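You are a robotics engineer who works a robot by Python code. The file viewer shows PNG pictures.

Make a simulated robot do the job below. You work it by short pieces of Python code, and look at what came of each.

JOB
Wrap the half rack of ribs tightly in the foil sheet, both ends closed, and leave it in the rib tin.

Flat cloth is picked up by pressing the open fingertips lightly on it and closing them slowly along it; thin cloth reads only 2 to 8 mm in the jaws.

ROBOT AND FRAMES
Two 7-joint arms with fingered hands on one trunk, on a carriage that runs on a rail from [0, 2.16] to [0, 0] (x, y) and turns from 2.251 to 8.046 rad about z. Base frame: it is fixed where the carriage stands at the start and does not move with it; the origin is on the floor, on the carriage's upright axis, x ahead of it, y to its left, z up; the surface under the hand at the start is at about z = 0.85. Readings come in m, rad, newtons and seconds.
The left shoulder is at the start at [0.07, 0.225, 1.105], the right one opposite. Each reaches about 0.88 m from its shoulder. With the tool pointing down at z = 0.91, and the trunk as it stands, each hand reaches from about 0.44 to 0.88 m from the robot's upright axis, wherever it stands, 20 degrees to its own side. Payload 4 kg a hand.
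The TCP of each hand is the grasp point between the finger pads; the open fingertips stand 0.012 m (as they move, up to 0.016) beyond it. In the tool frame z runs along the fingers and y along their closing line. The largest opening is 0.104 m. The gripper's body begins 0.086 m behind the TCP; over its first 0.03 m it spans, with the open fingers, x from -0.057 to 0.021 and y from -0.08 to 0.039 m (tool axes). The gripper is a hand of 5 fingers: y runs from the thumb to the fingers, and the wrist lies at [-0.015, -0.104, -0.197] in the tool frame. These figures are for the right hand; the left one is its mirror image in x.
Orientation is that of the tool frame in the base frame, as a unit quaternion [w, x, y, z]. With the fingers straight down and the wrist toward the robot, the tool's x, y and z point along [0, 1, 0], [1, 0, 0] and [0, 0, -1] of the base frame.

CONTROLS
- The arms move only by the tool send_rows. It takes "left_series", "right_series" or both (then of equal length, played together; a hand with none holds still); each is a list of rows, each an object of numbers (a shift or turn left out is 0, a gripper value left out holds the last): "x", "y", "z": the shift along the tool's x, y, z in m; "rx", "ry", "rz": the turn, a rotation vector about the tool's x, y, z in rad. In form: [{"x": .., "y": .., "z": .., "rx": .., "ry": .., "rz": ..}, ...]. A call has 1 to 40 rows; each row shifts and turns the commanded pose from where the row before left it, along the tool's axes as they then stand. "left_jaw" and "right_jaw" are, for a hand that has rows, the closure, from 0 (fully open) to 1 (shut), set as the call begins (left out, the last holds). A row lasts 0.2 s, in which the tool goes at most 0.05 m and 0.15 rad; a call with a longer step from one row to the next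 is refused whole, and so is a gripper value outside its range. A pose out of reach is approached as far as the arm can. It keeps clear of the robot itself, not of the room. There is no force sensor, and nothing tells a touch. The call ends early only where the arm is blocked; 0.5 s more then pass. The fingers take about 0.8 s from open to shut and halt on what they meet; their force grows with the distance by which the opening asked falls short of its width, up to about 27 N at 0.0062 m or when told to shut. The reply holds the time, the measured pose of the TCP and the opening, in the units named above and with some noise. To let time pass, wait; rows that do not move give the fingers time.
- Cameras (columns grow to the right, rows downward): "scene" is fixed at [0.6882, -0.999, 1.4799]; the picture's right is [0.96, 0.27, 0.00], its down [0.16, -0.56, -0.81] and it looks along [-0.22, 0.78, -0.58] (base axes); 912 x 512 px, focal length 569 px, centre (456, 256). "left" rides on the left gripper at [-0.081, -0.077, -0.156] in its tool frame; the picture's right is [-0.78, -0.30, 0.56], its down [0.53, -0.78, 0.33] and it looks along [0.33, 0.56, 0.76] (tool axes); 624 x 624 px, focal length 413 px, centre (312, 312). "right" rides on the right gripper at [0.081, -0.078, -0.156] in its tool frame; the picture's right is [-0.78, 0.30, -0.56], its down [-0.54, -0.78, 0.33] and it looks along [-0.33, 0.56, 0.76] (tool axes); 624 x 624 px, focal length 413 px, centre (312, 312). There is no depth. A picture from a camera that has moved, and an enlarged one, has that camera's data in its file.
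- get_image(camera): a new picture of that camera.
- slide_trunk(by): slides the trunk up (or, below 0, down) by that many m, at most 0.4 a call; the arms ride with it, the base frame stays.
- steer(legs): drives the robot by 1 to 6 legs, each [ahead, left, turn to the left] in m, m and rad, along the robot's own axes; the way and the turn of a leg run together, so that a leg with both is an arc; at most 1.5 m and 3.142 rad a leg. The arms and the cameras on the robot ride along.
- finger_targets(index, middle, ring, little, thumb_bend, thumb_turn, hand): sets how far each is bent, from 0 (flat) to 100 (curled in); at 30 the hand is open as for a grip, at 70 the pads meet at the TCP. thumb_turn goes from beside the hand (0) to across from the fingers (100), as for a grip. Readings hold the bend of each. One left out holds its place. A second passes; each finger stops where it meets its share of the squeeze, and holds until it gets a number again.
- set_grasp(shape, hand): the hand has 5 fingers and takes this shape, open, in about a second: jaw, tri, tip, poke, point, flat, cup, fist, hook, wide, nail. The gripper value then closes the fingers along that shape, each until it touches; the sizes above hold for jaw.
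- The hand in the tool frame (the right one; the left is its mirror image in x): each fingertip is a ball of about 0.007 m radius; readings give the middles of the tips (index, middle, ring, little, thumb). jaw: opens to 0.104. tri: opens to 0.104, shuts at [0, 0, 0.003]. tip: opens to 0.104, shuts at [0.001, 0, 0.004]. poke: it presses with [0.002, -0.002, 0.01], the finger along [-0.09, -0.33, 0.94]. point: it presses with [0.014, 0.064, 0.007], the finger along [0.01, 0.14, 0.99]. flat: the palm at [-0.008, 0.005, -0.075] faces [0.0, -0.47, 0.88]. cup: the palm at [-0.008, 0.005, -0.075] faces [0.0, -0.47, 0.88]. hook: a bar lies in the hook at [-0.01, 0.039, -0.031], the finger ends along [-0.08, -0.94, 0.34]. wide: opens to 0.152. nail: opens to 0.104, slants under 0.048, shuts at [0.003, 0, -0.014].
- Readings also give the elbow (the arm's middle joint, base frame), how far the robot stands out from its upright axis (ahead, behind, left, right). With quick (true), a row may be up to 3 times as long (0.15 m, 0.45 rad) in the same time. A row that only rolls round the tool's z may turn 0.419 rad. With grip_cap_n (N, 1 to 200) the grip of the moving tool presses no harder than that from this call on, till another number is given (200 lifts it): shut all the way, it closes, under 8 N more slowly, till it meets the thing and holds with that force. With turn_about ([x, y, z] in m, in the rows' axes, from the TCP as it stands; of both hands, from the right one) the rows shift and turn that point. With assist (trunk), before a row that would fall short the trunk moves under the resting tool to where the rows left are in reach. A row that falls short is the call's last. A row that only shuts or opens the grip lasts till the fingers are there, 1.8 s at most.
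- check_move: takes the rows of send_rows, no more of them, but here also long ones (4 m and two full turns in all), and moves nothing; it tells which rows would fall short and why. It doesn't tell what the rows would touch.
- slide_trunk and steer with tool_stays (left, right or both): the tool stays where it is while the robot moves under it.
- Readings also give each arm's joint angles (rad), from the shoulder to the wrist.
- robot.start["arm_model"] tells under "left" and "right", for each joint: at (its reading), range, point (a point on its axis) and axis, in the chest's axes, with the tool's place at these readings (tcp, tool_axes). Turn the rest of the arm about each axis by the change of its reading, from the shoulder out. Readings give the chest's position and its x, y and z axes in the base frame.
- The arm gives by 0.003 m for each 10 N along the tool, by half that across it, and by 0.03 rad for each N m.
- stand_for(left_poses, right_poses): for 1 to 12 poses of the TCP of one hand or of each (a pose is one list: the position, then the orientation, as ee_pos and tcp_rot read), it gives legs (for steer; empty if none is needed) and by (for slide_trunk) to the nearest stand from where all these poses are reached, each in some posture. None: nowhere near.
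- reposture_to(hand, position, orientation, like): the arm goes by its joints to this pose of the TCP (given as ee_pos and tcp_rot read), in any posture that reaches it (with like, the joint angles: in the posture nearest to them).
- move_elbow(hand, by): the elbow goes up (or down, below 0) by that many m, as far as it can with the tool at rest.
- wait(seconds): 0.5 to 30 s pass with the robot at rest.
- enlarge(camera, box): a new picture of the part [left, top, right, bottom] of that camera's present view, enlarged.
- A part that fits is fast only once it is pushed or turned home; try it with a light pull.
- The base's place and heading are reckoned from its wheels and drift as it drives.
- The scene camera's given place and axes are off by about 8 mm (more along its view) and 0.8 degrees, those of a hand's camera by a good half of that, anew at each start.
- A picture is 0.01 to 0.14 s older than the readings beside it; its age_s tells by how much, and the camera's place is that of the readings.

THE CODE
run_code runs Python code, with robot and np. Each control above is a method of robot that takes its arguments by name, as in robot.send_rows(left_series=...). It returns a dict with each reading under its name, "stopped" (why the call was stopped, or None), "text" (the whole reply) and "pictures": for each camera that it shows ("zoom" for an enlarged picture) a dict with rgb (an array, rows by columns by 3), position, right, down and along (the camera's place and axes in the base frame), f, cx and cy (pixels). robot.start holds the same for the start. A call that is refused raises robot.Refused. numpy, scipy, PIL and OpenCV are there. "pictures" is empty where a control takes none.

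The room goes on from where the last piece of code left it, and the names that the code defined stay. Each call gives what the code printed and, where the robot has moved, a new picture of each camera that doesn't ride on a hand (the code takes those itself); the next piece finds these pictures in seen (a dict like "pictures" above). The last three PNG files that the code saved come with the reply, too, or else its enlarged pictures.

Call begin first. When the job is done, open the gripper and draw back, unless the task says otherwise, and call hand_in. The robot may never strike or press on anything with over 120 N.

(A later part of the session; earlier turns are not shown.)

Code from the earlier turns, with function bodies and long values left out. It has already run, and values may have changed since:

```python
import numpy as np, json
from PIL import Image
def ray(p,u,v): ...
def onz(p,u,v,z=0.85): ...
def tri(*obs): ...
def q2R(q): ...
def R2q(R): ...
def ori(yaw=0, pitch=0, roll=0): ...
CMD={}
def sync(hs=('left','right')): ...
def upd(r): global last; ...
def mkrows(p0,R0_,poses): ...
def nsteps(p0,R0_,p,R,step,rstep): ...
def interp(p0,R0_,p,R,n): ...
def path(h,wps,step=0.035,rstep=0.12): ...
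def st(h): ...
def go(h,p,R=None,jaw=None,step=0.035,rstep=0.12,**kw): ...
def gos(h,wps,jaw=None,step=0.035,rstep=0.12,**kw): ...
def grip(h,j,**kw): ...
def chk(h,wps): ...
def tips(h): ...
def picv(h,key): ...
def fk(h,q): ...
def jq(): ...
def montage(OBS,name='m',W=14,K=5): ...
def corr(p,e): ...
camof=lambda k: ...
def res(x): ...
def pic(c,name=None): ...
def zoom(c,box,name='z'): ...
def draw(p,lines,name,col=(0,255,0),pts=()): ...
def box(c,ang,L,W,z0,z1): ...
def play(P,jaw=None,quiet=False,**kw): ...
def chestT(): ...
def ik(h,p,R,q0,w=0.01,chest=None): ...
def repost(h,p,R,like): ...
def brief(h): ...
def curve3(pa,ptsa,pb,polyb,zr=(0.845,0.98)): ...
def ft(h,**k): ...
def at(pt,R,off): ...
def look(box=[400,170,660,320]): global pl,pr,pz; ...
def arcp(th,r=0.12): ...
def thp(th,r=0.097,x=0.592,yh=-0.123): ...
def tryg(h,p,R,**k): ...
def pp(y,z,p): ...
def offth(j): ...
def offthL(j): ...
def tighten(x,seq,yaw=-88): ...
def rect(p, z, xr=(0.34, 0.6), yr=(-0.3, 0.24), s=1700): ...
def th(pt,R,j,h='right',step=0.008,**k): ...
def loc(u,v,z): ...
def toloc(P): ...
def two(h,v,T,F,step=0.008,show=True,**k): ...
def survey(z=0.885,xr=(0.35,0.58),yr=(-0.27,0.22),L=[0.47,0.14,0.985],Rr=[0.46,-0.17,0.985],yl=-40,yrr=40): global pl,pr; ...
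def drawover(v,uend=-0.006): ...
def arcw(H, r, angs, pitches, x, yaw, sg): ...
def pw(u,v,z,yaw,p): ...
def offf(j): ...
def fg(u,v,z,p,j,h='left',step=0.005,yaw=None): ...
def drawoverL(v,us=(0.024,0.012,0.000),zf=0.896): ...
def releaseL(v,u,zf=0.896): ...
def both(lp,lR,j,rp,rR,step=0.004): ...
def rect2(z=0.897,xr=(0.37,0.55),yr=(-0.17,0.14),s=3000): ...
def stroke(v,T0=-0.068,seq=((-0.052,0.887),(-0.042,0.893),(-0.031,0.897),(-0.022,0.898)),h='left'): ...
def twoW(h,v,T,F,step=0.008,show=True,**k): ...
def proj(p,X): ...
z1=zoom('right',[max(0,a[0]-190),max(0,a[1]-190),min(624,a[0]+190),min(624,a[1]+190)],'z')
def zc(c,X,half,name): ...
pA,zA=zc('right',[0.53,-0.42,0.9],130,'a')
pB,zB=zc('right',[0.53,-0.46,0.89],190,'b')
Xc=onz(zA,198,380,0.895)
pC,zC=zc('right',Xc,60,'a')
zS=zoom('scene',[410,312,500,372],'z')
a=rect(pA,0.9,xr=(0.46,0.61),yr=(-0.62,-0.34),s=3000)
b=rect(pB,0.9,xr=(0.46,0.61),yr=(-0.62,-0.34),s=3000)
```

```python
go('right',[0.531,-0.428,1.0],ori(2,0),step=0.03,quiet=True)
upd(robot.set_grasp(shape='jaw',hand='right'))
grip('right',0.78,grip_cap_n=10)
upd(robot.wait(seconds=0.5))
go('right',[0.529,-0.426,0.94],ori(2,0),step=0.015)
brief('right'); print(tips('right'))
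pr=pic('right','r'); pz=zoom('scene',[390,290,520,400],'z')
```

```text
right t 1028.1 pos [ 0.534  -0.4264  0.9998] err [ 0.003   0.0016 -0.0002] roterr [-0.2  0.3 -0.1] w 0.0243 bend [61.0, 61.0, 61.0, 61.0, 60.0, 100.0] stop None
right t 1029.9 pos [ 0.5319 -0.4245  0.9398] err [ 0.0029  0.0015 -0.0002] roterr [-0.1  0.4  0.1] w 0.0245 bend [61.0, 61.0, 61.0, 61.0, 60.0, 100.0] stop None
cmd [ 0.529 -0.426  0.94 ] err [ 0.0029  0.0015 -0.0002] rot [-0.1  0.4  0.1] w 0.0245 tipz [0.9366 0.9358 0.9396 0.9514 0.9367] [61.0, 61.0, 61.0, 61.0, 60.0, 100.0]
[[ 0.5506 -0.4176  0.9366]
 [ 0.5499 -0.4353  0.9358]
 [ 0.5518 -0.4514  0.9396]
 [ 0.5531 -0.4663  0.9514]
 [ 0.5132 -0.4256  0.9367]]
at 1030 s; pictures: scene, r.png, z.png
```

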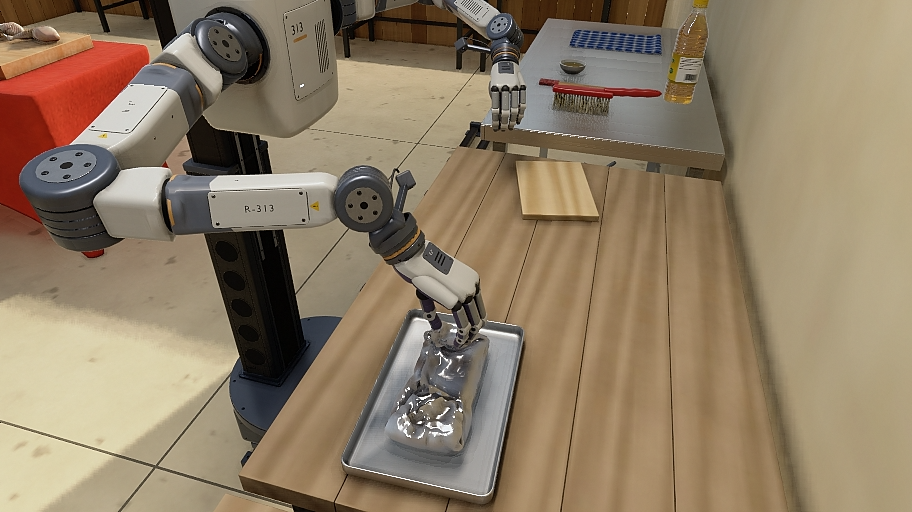

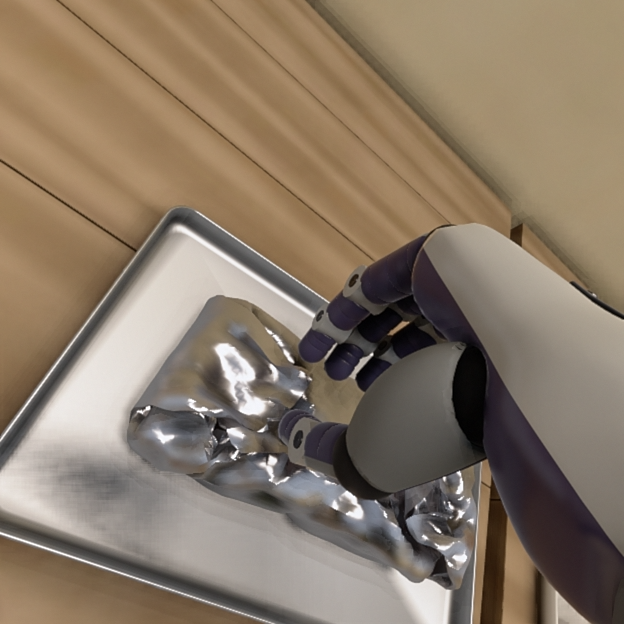

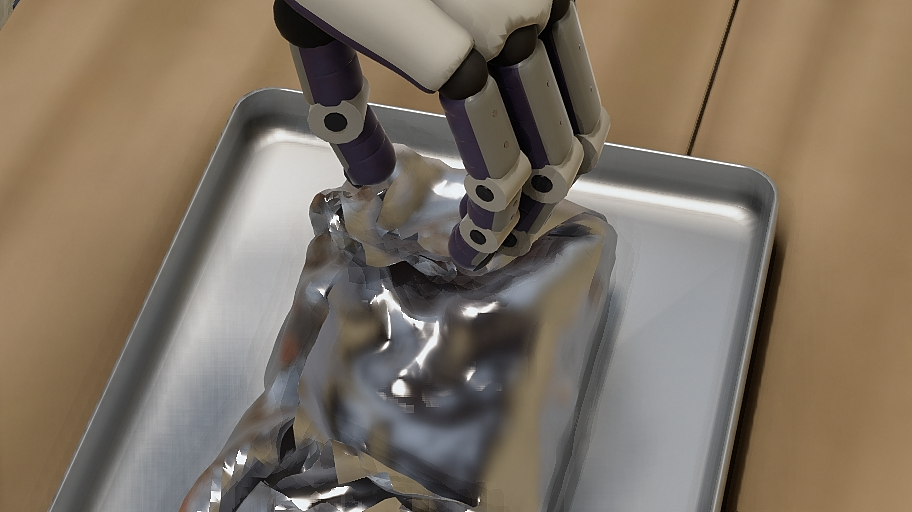

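```python
go('right',[0.529,-0.427,0.918],ori(2,0),step=0.005,quiet=True)
go('right',[0.529,-0.428,0.9075],ori(2,0),step=0.003,quiet=True)
upd(robot.wait(seconds=0.6)); brief('right'); print(tips('right'))
pr=pic('right','r'); pz=zoom('scene',[390,290,520,400],'z')
go('right',[0.529,-0.428,0.93],ori(2,0),step=0.005,quiet=True)
go('right',[0.54,-0.46,0.99],ori(2,0),step=0.02,quiet=True)
pA2,zA2=zc('right',[0.53,-0.42,0.9],130,'a')
```

```text
cmd [ 0.529  -0.428   0.9075] err [0.0029 0.0025 0.0012] rot [-0.   0.3 -0.1] w 0.0212 tipz [0.9054 0.9047 0.9085 0.9204 0.9058] [61.0, 62.0, 61.0, 61.0, 62.0, 100.0]
[[ 0.5506 -0.4186  0.9054]
 [ 0.5499 -0.4362  0.9047]
 [ 0.5519 -0.4524  0.9085]
 [ 0.5532 -0.4672  0.9204]
 [ 0.5125 -0.4258  0.9058]]
at 1036 s; pictures: scene, r.png, z.png, a.png
```

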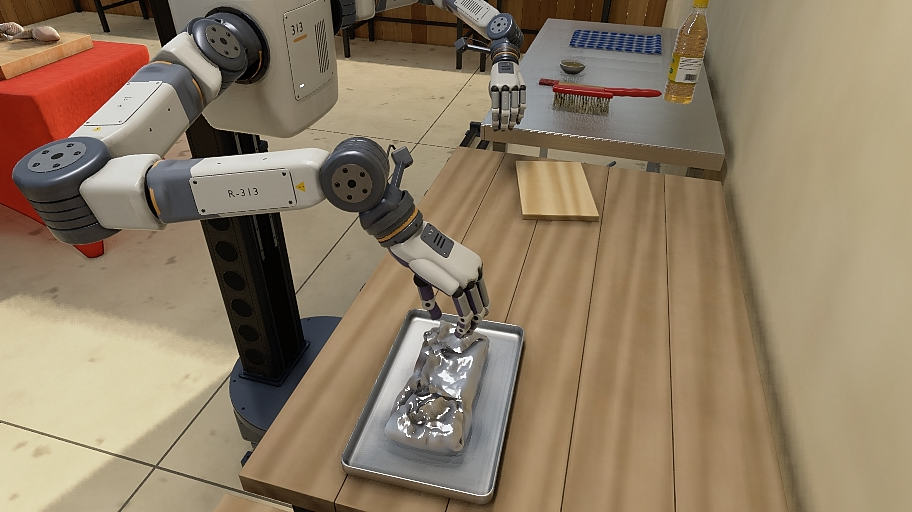

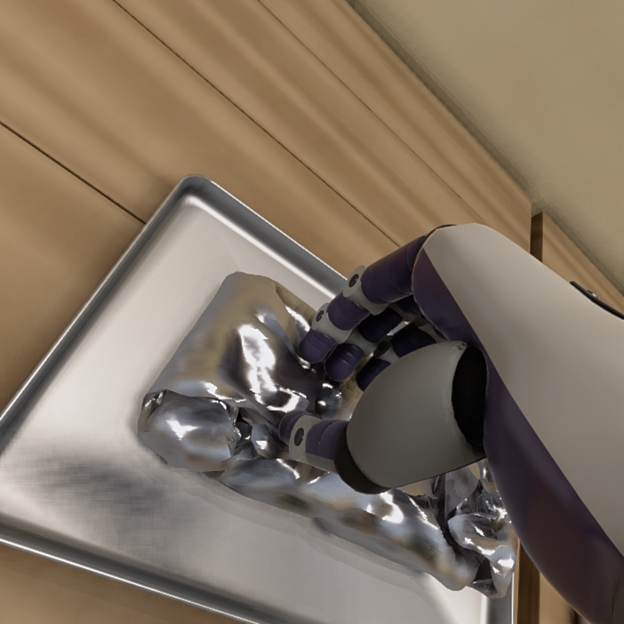

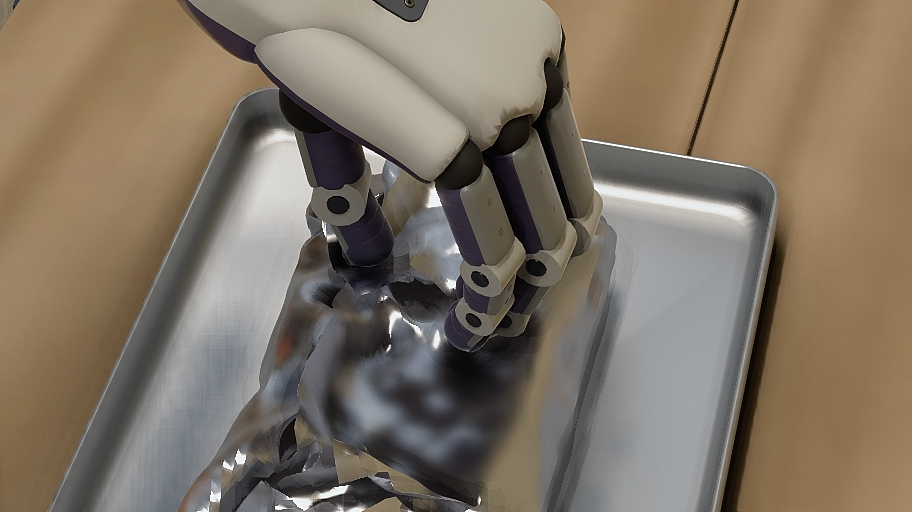

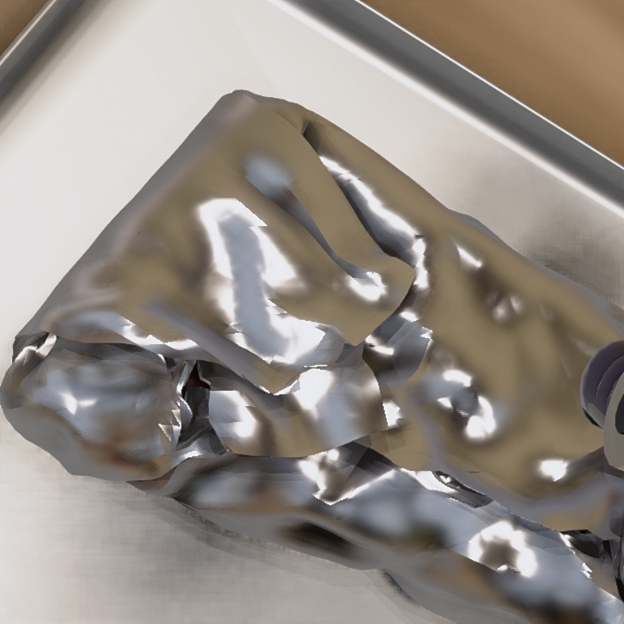

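```python
go('right',[0.45,-0.50,0.96],ori(2,0),step=0.03,quiet=True)
pB2,zB2=zc('right',[0.53,-0.43,0.9],110,'b')
zS2=zoom('scene',[410,312,500,372],'z')
```

```text
at 1037 s; pictures: scene, b.png, z.png
```

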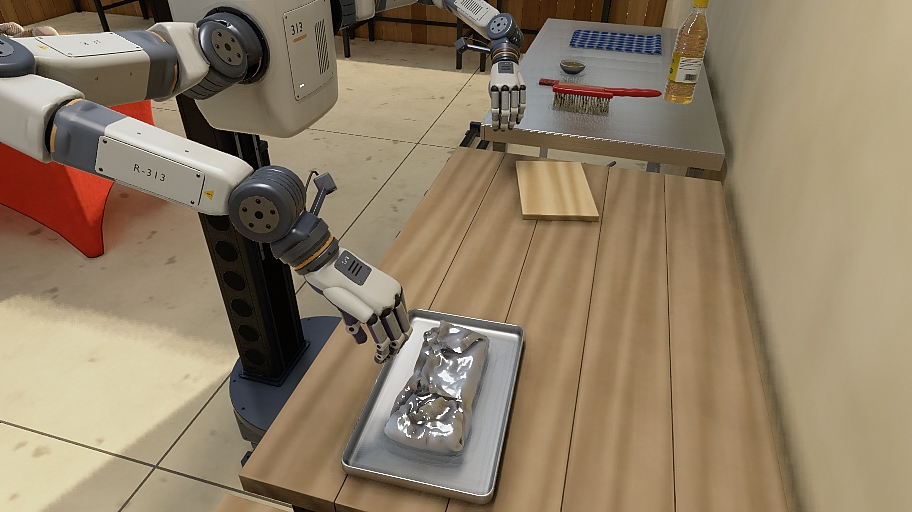

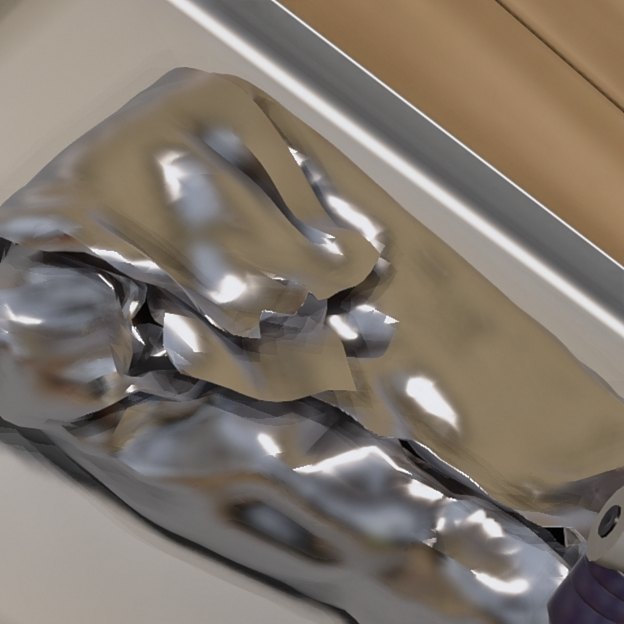

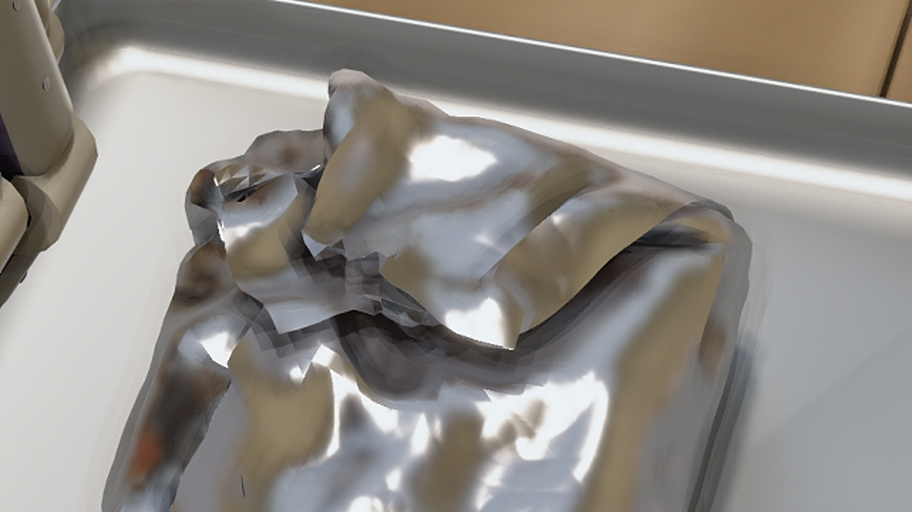

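```python
print('tip',tri((zA2,414,266),(zB2,381,252),(zS2,514,349)))
print('tip2',tri((zA2,387,429),(zB2,356,390),(zS2,279,334)))
print('corner',tri((zA2,211,390),(zB2,165,313)))
print('ridge fwd',tri((zA2,280,393),(zB2,259,337),(zS2,315,245)))
for uv in [(100,315),(140,328),(190,345)]:
    print(uv,tri((zA2,*uv),(zS2,345,72)))
```

```text
tip (array([ 0.5522, -0.4352,  0.9027]), [0.0003, 0.0011, 0.0008])
tip2 (array([ 0.5144, -0.4465,  0.9064]), [0.0012, 0.0014, 0.0006])
corner (array([ 0.5029, -0.4074,  0.9092]), [0.0005, 0.0005])
ridge fwd (array([ 0.5124, -0.4227,  0.9037]), [0.0024, 0.0018, 0.001])
(100, 315) (array([ 0.5065, -0.381 ,  0.905 ]), [0.0005, 0.0005])
(140, 328) (array([ 0.5076, -0.3884,  0.9113]), [0.0006, 0.0006])
(190, 345) (array([ 0.5089, -0.3975,  0.9191]), [0.0021, 0.0021])
at 1037 s; pictures: none, as the robot has not moved
```

```python
go('right',[0.526,-0.402,0.96],ori(2,0),step=0.03,quiet=True)
go('right',[0.526,-0.402,0.928],ori(2,0),step=0.008,quiet=True)
go('right',[0.525,-0.403,0.909],ori(2,0),step=0.003,quiet=True)
upd(robot.wait(seconds=0.6)); brief('right'); print(tips('right'))
pr=pic('right','r')
go('right',[0.525,-0.403,0.935],ori(2,0),step=0.005,quiet=True)
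go('right',[0.54,-0.46,0.99],ori(2,0),step=0.02,quiet=True)
pA3,zA3=zc('right',[0.53,-0.42,0.9],130,'a')
go('right',[0.45,-0.50,0.96],ori(2,0),step=0.03,quiet=True)
pB3,zB3=zc('right',[0.53,-0.43,0.9],110,'b')
zS3=zoom('scene',[410,312,500,372],'z')
```

```text
cmd [ 0.525 -0.403  0.909] err [0.0027 0.0025 0.0009] rot [-0.   0.2 -0.1] w 0.0222 tipz [0.9066 0.906  0.9098 0.9217 0.9074] [61.0, 62.0, 61.0, 61.0, 62.0, 100.0]
[[ 0.5464 -0.3936  0.9066]
 [ 0.5457 -0.4112  0.906 ]
 [ 0.5477 -0.4274  0.9098]
 [ 0.549  -0.4422  0.9217]
 [ 0.5085 -0.4016  0.9074]]
at 1047 s; pictures: scene, a.png, b.png, z.png
```

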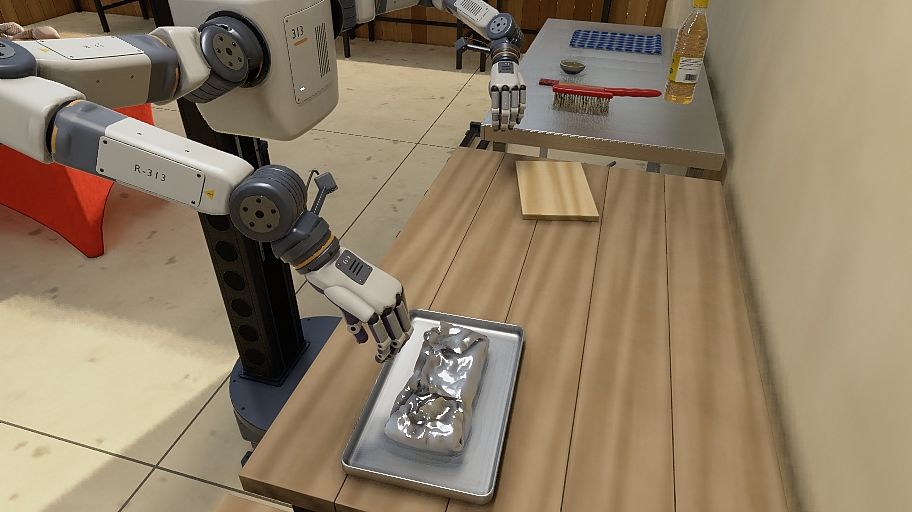

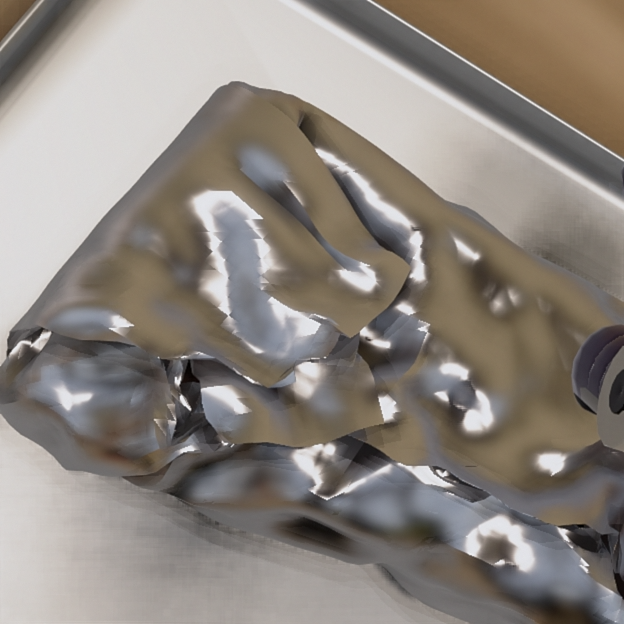

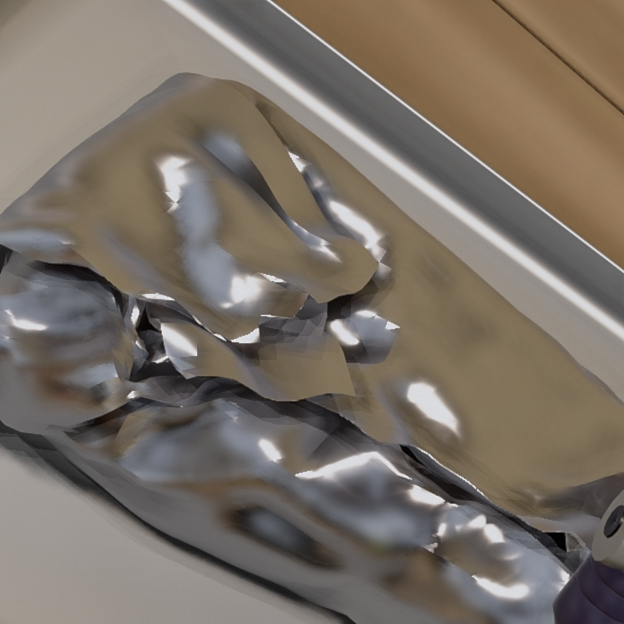

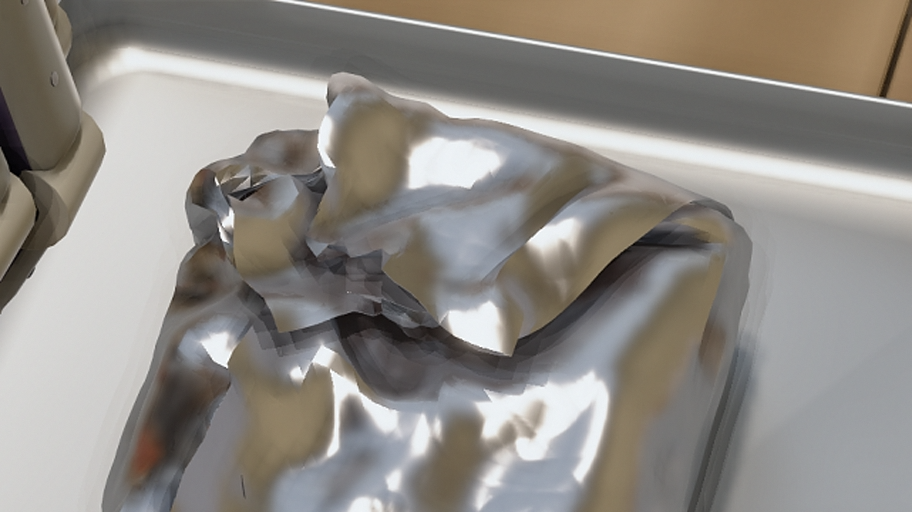

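```python
go('right',[0.45,-0.58,0.97],ori(2,0),step=0.03,quiet=True)
pD,zD=zc('right',[0.53,-0.53,0.9],110,'a')
go('right',[0.54,-0.57,0.99],ori(2,0),step=0.03,quiet=True)
pE,zE=zc('right',[0.53,-0.53,0.9],120,'b')
go('right',[0.50,-0.40,1.05],ori(2,0),step=0.03,quiet=True)
zS4=zoom('scene',[375,370,495,462],'z')
```

```text
at 1051 s; pictures: scene, a.png, b.png, z.png
```

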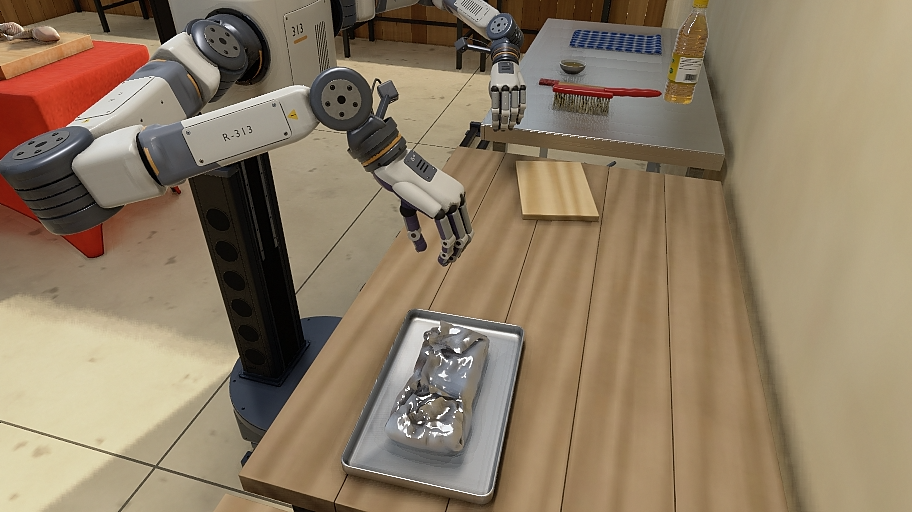

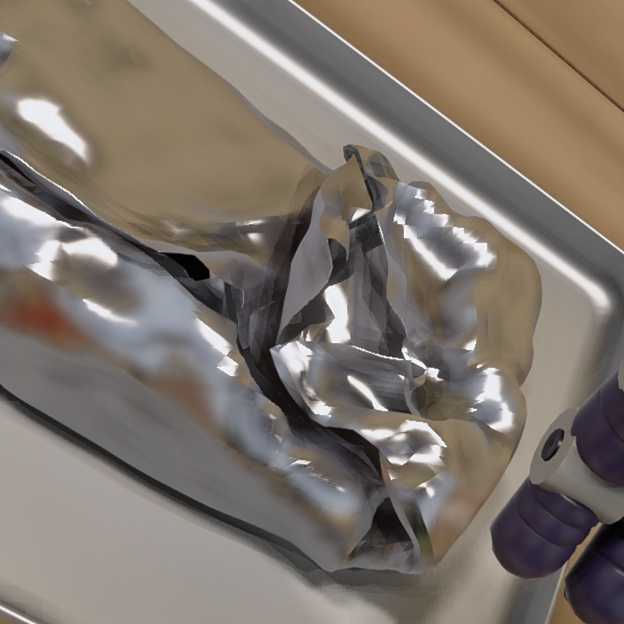

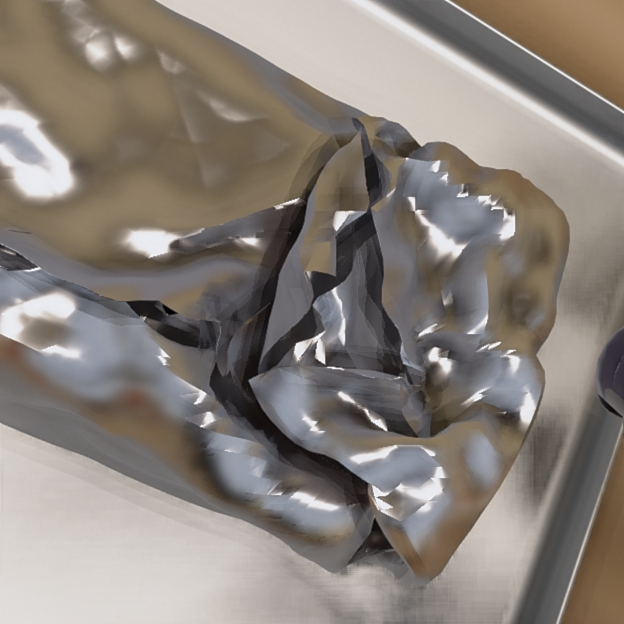

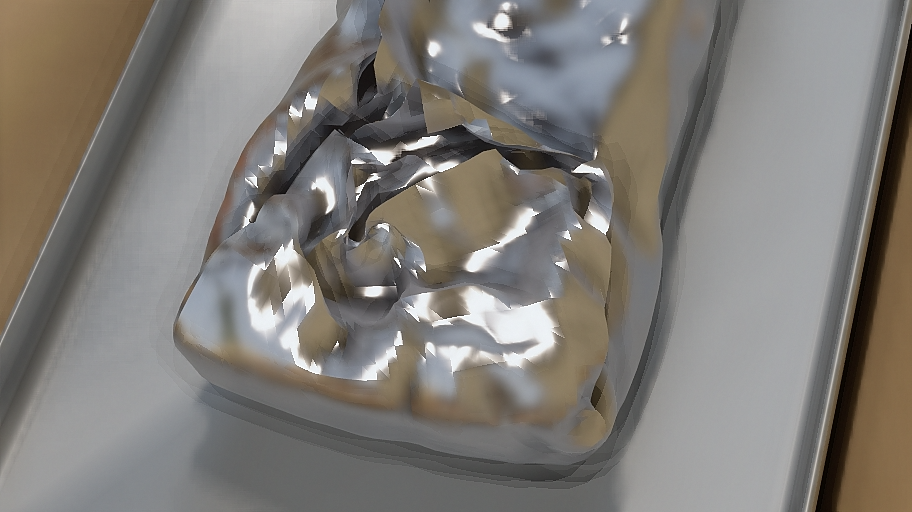

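```python
print('rtab tip near',tri((zD,271,349),(zE,249,381),(zS4,336,130)))
print('rtab far tip',tri((zD,347,148),(zE,354,119),(zS4,598,160)))
print('rtab mid',tri((zD,372,212),(zE,370,208)))
print('rtab mid top',tri((zE,370,208),(zS4,495,150)))
print('slit corner',tri((zD,195,255),(zE,158,301)))
print('slit left',tri((zD,160,253),(zE,128,301)))
print('near edge',tri((zD,210,279),(zE,165,320)))
print('corner',tri((zD,430,570),(zE,424,582),(zS4,175,335)))
for z in (0.892,0.9): print(z,[onz(zD,*uv,z) for uv in [(0,150),(100,220),(160,253),(195,255)]],[onz(zE,*uv,z) for uv in [(0,245),(70,280),(128,301),(158,301)]])
a=rect(pD,0.898,xr=(0.46,0.61),yr=(-0.62,-0.38),s=3500); b=rect(pE,0.898,xr=(0.46,0.61),yr=(-0.62,-0.38),s=3500)
Image.fromarray(np.vstack([a,b])).save('rect.png')
```

```text
rtab tip near (array([ 0.5112, -0.5255,  0.9046]), [0.0011, 0.0009, 0.0007])
rtab far tip (array([ 0.5724, -0.5157,  0.9033]), [0.0009, 0.0008, 0.001])
rtab mid (array([ 0.5507, -0.5269,  0.9163]), [0.0004, 0.0004])
rtab mid top (array([ 0.5512, -0.5276,  0.9126]), [0.001, 0.001])
slit corner (array([ 0.5137, -0.5011,  0.9154]), [0.0005, 0.0005])
slit left (array([ 0.512 , -0.496 ,  0.9114]), [0.0001, 0.0001])
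near edge (array([ 0.5115, -0.5052,  0.9145]), [0.0015, 0.0015])
corner (array([ 0.493 , -0.5827,  0.894 ]), [0.0013, 0.0014, 0.0008])
0.892 [array([ 0.523 , -0.4575,  0.892 ]), array([ 0.5229, -0.4815,  0.892 ]), array([ 0.5247, -0.4955,  0.892 ]), array([ 0.5297, -0.5017,  0.892 ])] [array([ 0.5143, -0.4705,  0.892 ]), array([ 0.5145, -0.4851,  0.892 ]), array([ 0.516 , -0.4967,  0.892 ]), array([ 0.5188, -0.5017,  0.892 ])]
0.9 [array([ 0.5178, -0.459 ,  0.9   ]), array([ 0.5177, -0.4822,  0.9   ]), array([ 0.5195, -0.4956,  0.9   ]), array([ 0.5243, -0.5017,  0.9   ])] [array([ 0.5126, -0.4711,  0.9   ]), array([ 0.5129, -0.4852,  0.9   ]), array([ 0.5144, -0.4965,  0.9   ]), array([ 0.517 , -0.5013,  0.9   ])]
at 1051 s; pictures: rect.png
```

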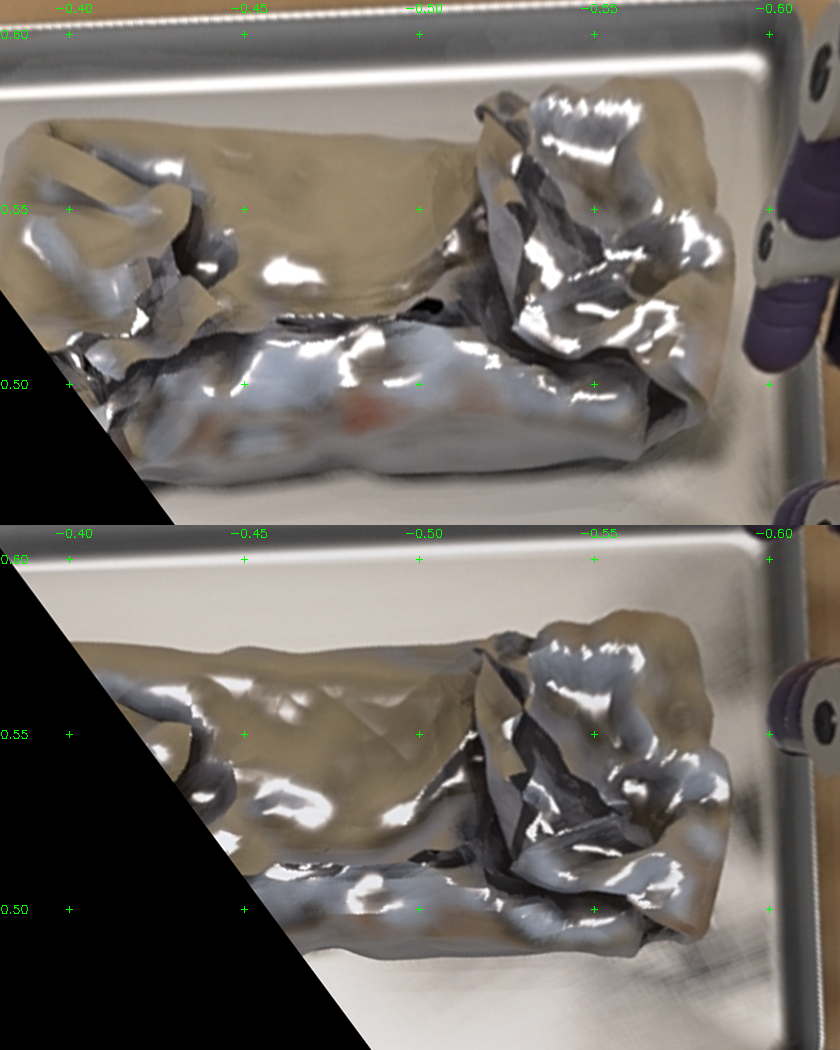

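```python
Rr=ori(2,12)
go('right',[0.51,-0.483,0.98],Rr,jaw=0.55,step=0.03,quiet=True)
upd(robot.wait(seconds=0.6)); brief('right'); T=tips('right'); print(T)
offM=T[1]-CMD['right'][0]; print(offM)
def mf(x,y,z,step=0.005):
    go('right',np.array([x,y,z])-offM,Rr,step=step,quiet=True); print(tips('right').round(4).tolist())
mf(0.545,-0.494,0.93,0.015)
pz=zoom('scene',[370,300,530,440],'z')
```

```text
cmd [ 0.51  -0.483  0.98 ] err [0.0036 0.0034 0.0012] rot [ 0.   0.2 -0.1] w 0.0453 tipz [0.9711 0.9712 0.9749 0.986  0.9842] [52.0, 52.0, 52.0, 52.0, 53.0, 100.0]
[[ 0.5428 -0.4725  0.9711]
 [ 0.5426 -0.4895  0.9712]
 [ 0.5444 -0.5054  0.9749]
 [ 0.5496 -0.5202  0.986 ]
 [ 0.4823 -0.4807  0.9842]]
[ 0.0326 -0.0065 -0.0088]
[[0.5469, -0.4787, 0.9295], [0.5467, -0.4957, 0.9296], [0.5485, -0.5116, 0.9333], [0.5537, -0.5264, 0.9444], [0.4863, -0.4869, 0.9425]]
at 1054 s; pictures: scene, z.png
```

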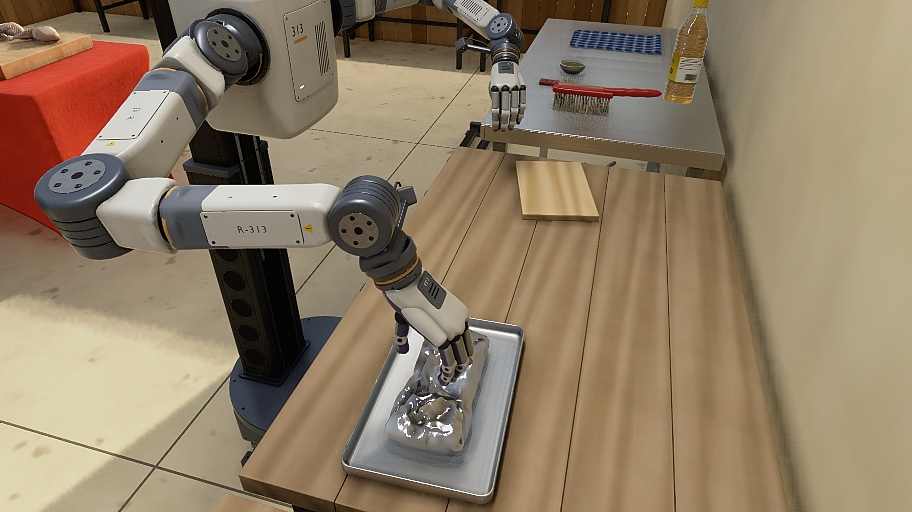

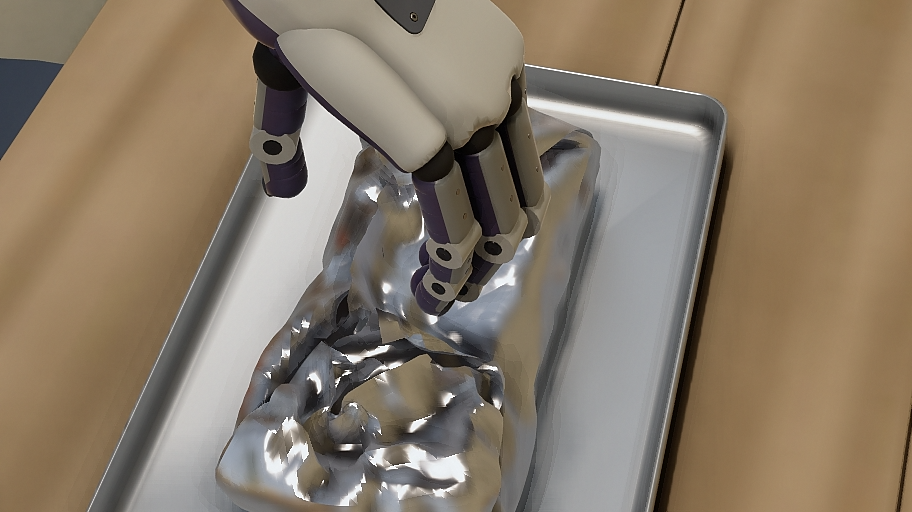

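```python
mf(0.542,-0.492,0.912,0.005)
mf(0.539,-0.492,0.9015,0.003)
mf(0.515,-0.492,0.9015,0.004)
upd(robot.wait(seconds=0.5)); brief('right')
pz=zoom('scene',[370,300,530,440],'z')
mf(0.515,-0.492,0.93,0.005)
go('right',[0.50,-0.53,0.98],ori(2,0),step=0.025,quiet=True)
go('right',[0.45,-0.55,0.97],ori(2,0),step=0.03,quiet=True)
pD2,zD2=zc('right',[0.53,-0.50,0.9],130,'a')
go('right',[0.54,-0.54,0.99],ori(2,0),step=0.03,quiet=True)
pE2,zE2=zc('right',[0.53,-0.50,0.9],140,'b')
```

```text
[[0.5431, -0.4768, 0.9094], [0.5429, -0.4938, 0.9095], [0.5447, -0.5097, 0.9132], [0.5499, -0.5245, 0.9243], [0.4826, -0.485, 0.9225]]
[[0.5392, -0.4745, 0.9001], [0.539, -0.4915, 0.9002], [0.5408, -0.5074, 0.9039], [0.546, -0.5222, 0.915], [0.4787, -0.4827, 0.9132]]
[[0.5159, -0.4773, 0.8998], [0.517, -0.4938, 0.8996], [0.5178, -0.5097, 0.9033], [0.5229, -0.5245, 0.9144], [0.4555, -0.485, 0.9124]]
cmd [ 0.4824 -0.4855  0.9103] err [ 0.0046  0.0017 -0.0009] rot [ 0.   0.2 -0.1] w 0.0452 tipz [0.8996 0.8995 0.9031 0.9142 0.9124] [52.0, 52.0, 52.0, 52.0, 53.0, 100.0]
[[0.5133, -0.4761, 0.9295], [0.5144, -0.4926, 0.9294], [0.5151, -0.5085, 0.933], [0.5203, -0.5233, 0.9441], [0.453, -0.4838, 0.9423]]
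at 1063 s; pictures: scene, z.png, a.png, b.png
```

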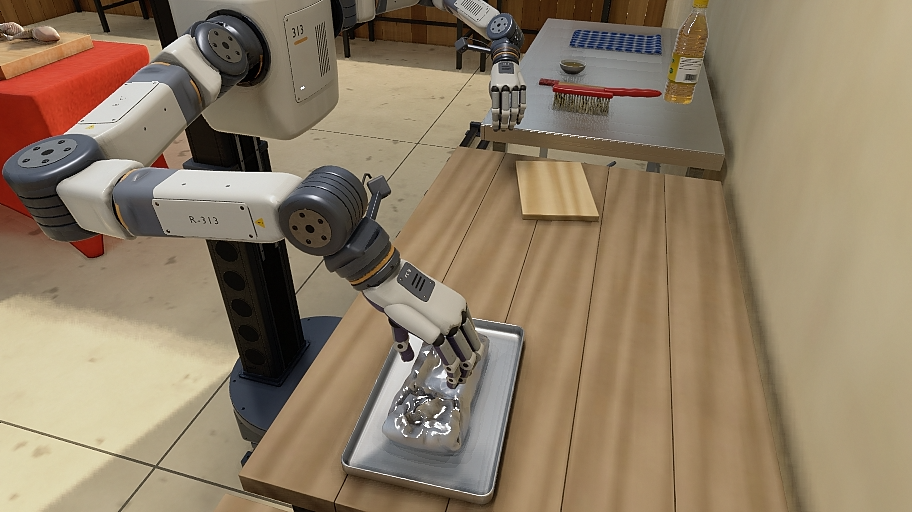

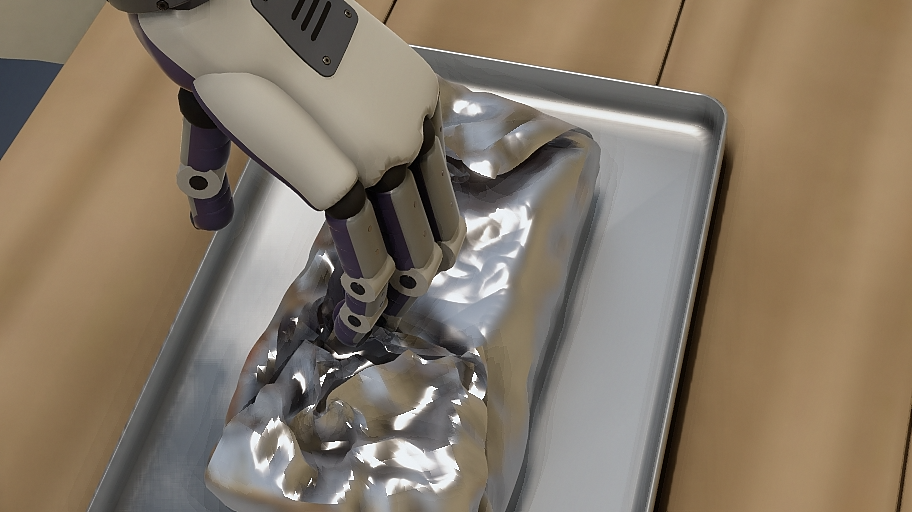

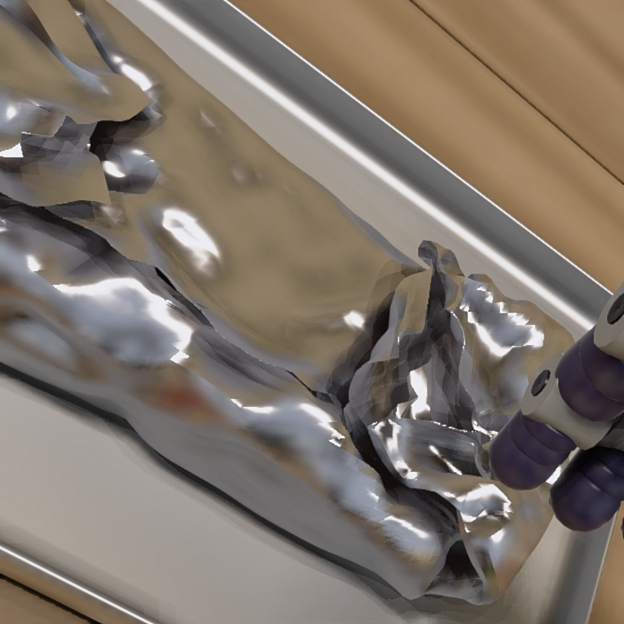

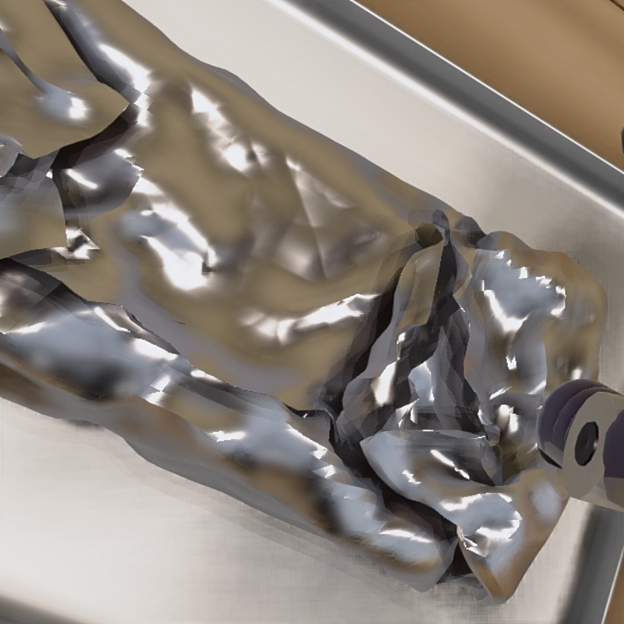

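```python
go('right',np.array([0.535,-0.463,0.96])-offM,Rr,step=0.025,quiet=True)
mf(0.535,-0.463,0.915,0.01)
mf(0.532,-0.463,0.9035,0.003)
mf(0.513,-0.463,0.9025,0.004)
upd(robot.wait(seconds=0.5)); brief('right')
mf(0.513,-0.463,0.93,0.005)
go('right',[0.49,-0.50,0.98],ori(2,0),step=0.025,quiet=True)
go('right',[0.45,-0.55,0.97],ori(2,0),step=0.03,quiet=True)
pD2,zD2=zc('right',[0.53,-0.48,0.9],160,'a')
go('right',[0.53,-0.53,1.02],ori(2,0),step=0.03,quiet=True)
pE2,zE2=zc('right',[0.53,-0.48,0.9],170,'b')
a=rect(pD2,0.898,xr=(0.46,0.61),yr=(-0.62,-0.35),s=3300); b=rect(pE2,0.898,xr=(0.46,0.61),yr=(-0.62,-0.35),s=3300)
Image.fromarray(np.vstack([a,b])).save('rect.png')
```

```text
[[0.5348, -0.4468, 0.9127], [0.5354, -0.4637, 0.9124], [0.5366, -0.4792, 0.9161], [0.5417, -0.4941, 0.9271], [0.4743, -0.4546, 0.9249]]
[[0.5314, -0.4488, 0.9018], [0.532, -0.4657, 0.9015], [0.5332, -0.4812, 0.9052], [0.5383, -0.4961, 0.9162], [0.4709, -0.4566, 0.914]]
[[0.5144, -0.4471, 0.9011], [0.5149, -0.464, 0.9008], [0.5162, -0.4795, 0.9046], [0.5212, -0.4944, 0.9157], [0.4539, -0.4547, 0.9133]]
cmd [ 0.4804 -0.4565  0.9113] err [ 0.0048  0.0029 -0.0007] rot [-0.4  0.4 -0.2] w 0.0461 tipz [0.9007 0.9007 0.9044 0.9154 0.9134] [52.0, 52.0, 52.0, 52.0, 52.0, 100.0]
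[[0.5133, -0.4483, 0.9282], [0.5146, -0.4654, 0.9283], [0.5158, -0.4809, 0.9321], [0.5209, -0.4958, 0.9432], [0.4535, -0.4563, 0.9408]]
at 1075 s; pictures: scene, a.png, b.png, rect.png
```

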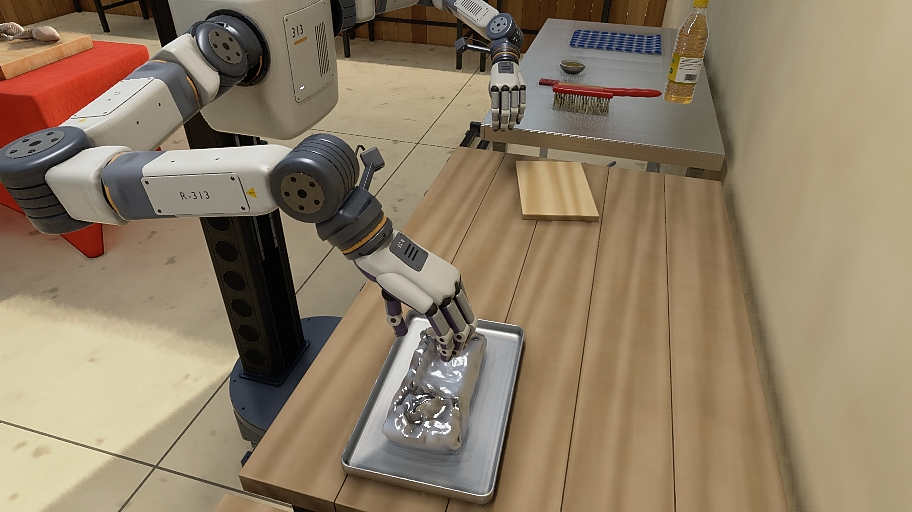

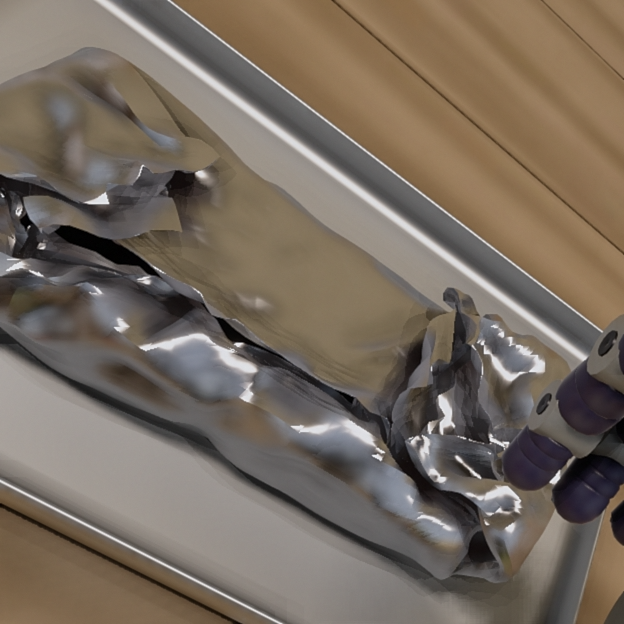

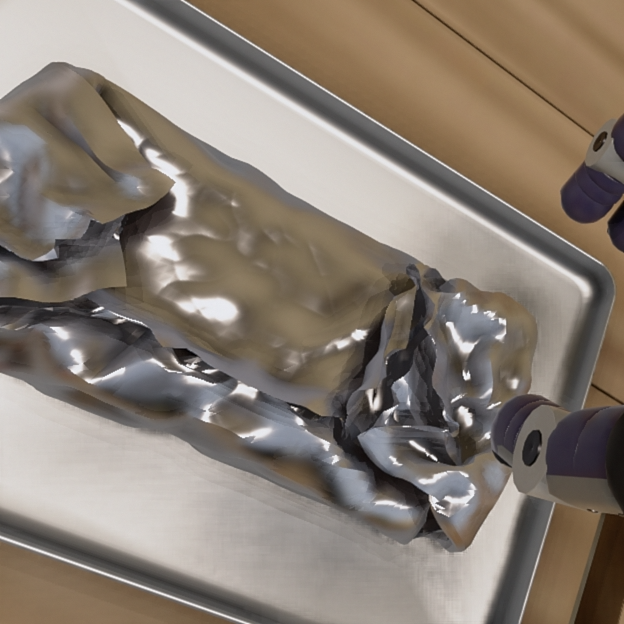

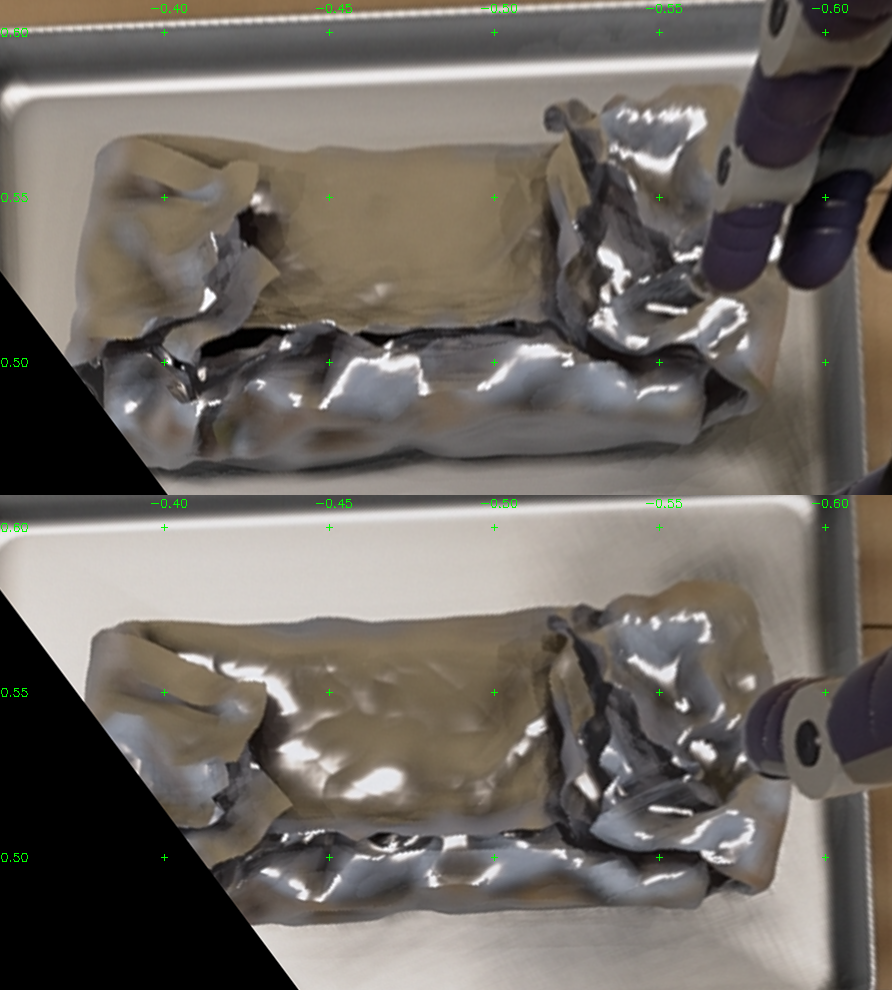

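```python
print('tip',tri((zD2,218,157),(zE2,173,180)))
print('tip2',tri((zD2,181,230),(zE2,127,287)))
go('right',[0.54,-0.46,1.0],ori(2,0),step=0.03,quiet=True)
pA4,zA4=zc('right',[0.53,-0.43,0.9],130,'a')
go('right',[0.44,-0.50,0.97],ori(2,0),step=0.03,quiet=True)
pB4,zB4=zc('right',[0.53,-0.44,0.9],130,'b')
zS4=zoom('scene',[400,305,510,385],'z')
```

```text
tip (array([ 0.5487, -0.4304,  0.9113]), [0.0001, 0.0001])
tip2 (array([ 0.51  , -0.4391,  0.9236]), [0.0008, 0.0008])
at 1078 s; pictures: scene, a.png, b.png, z.png
```

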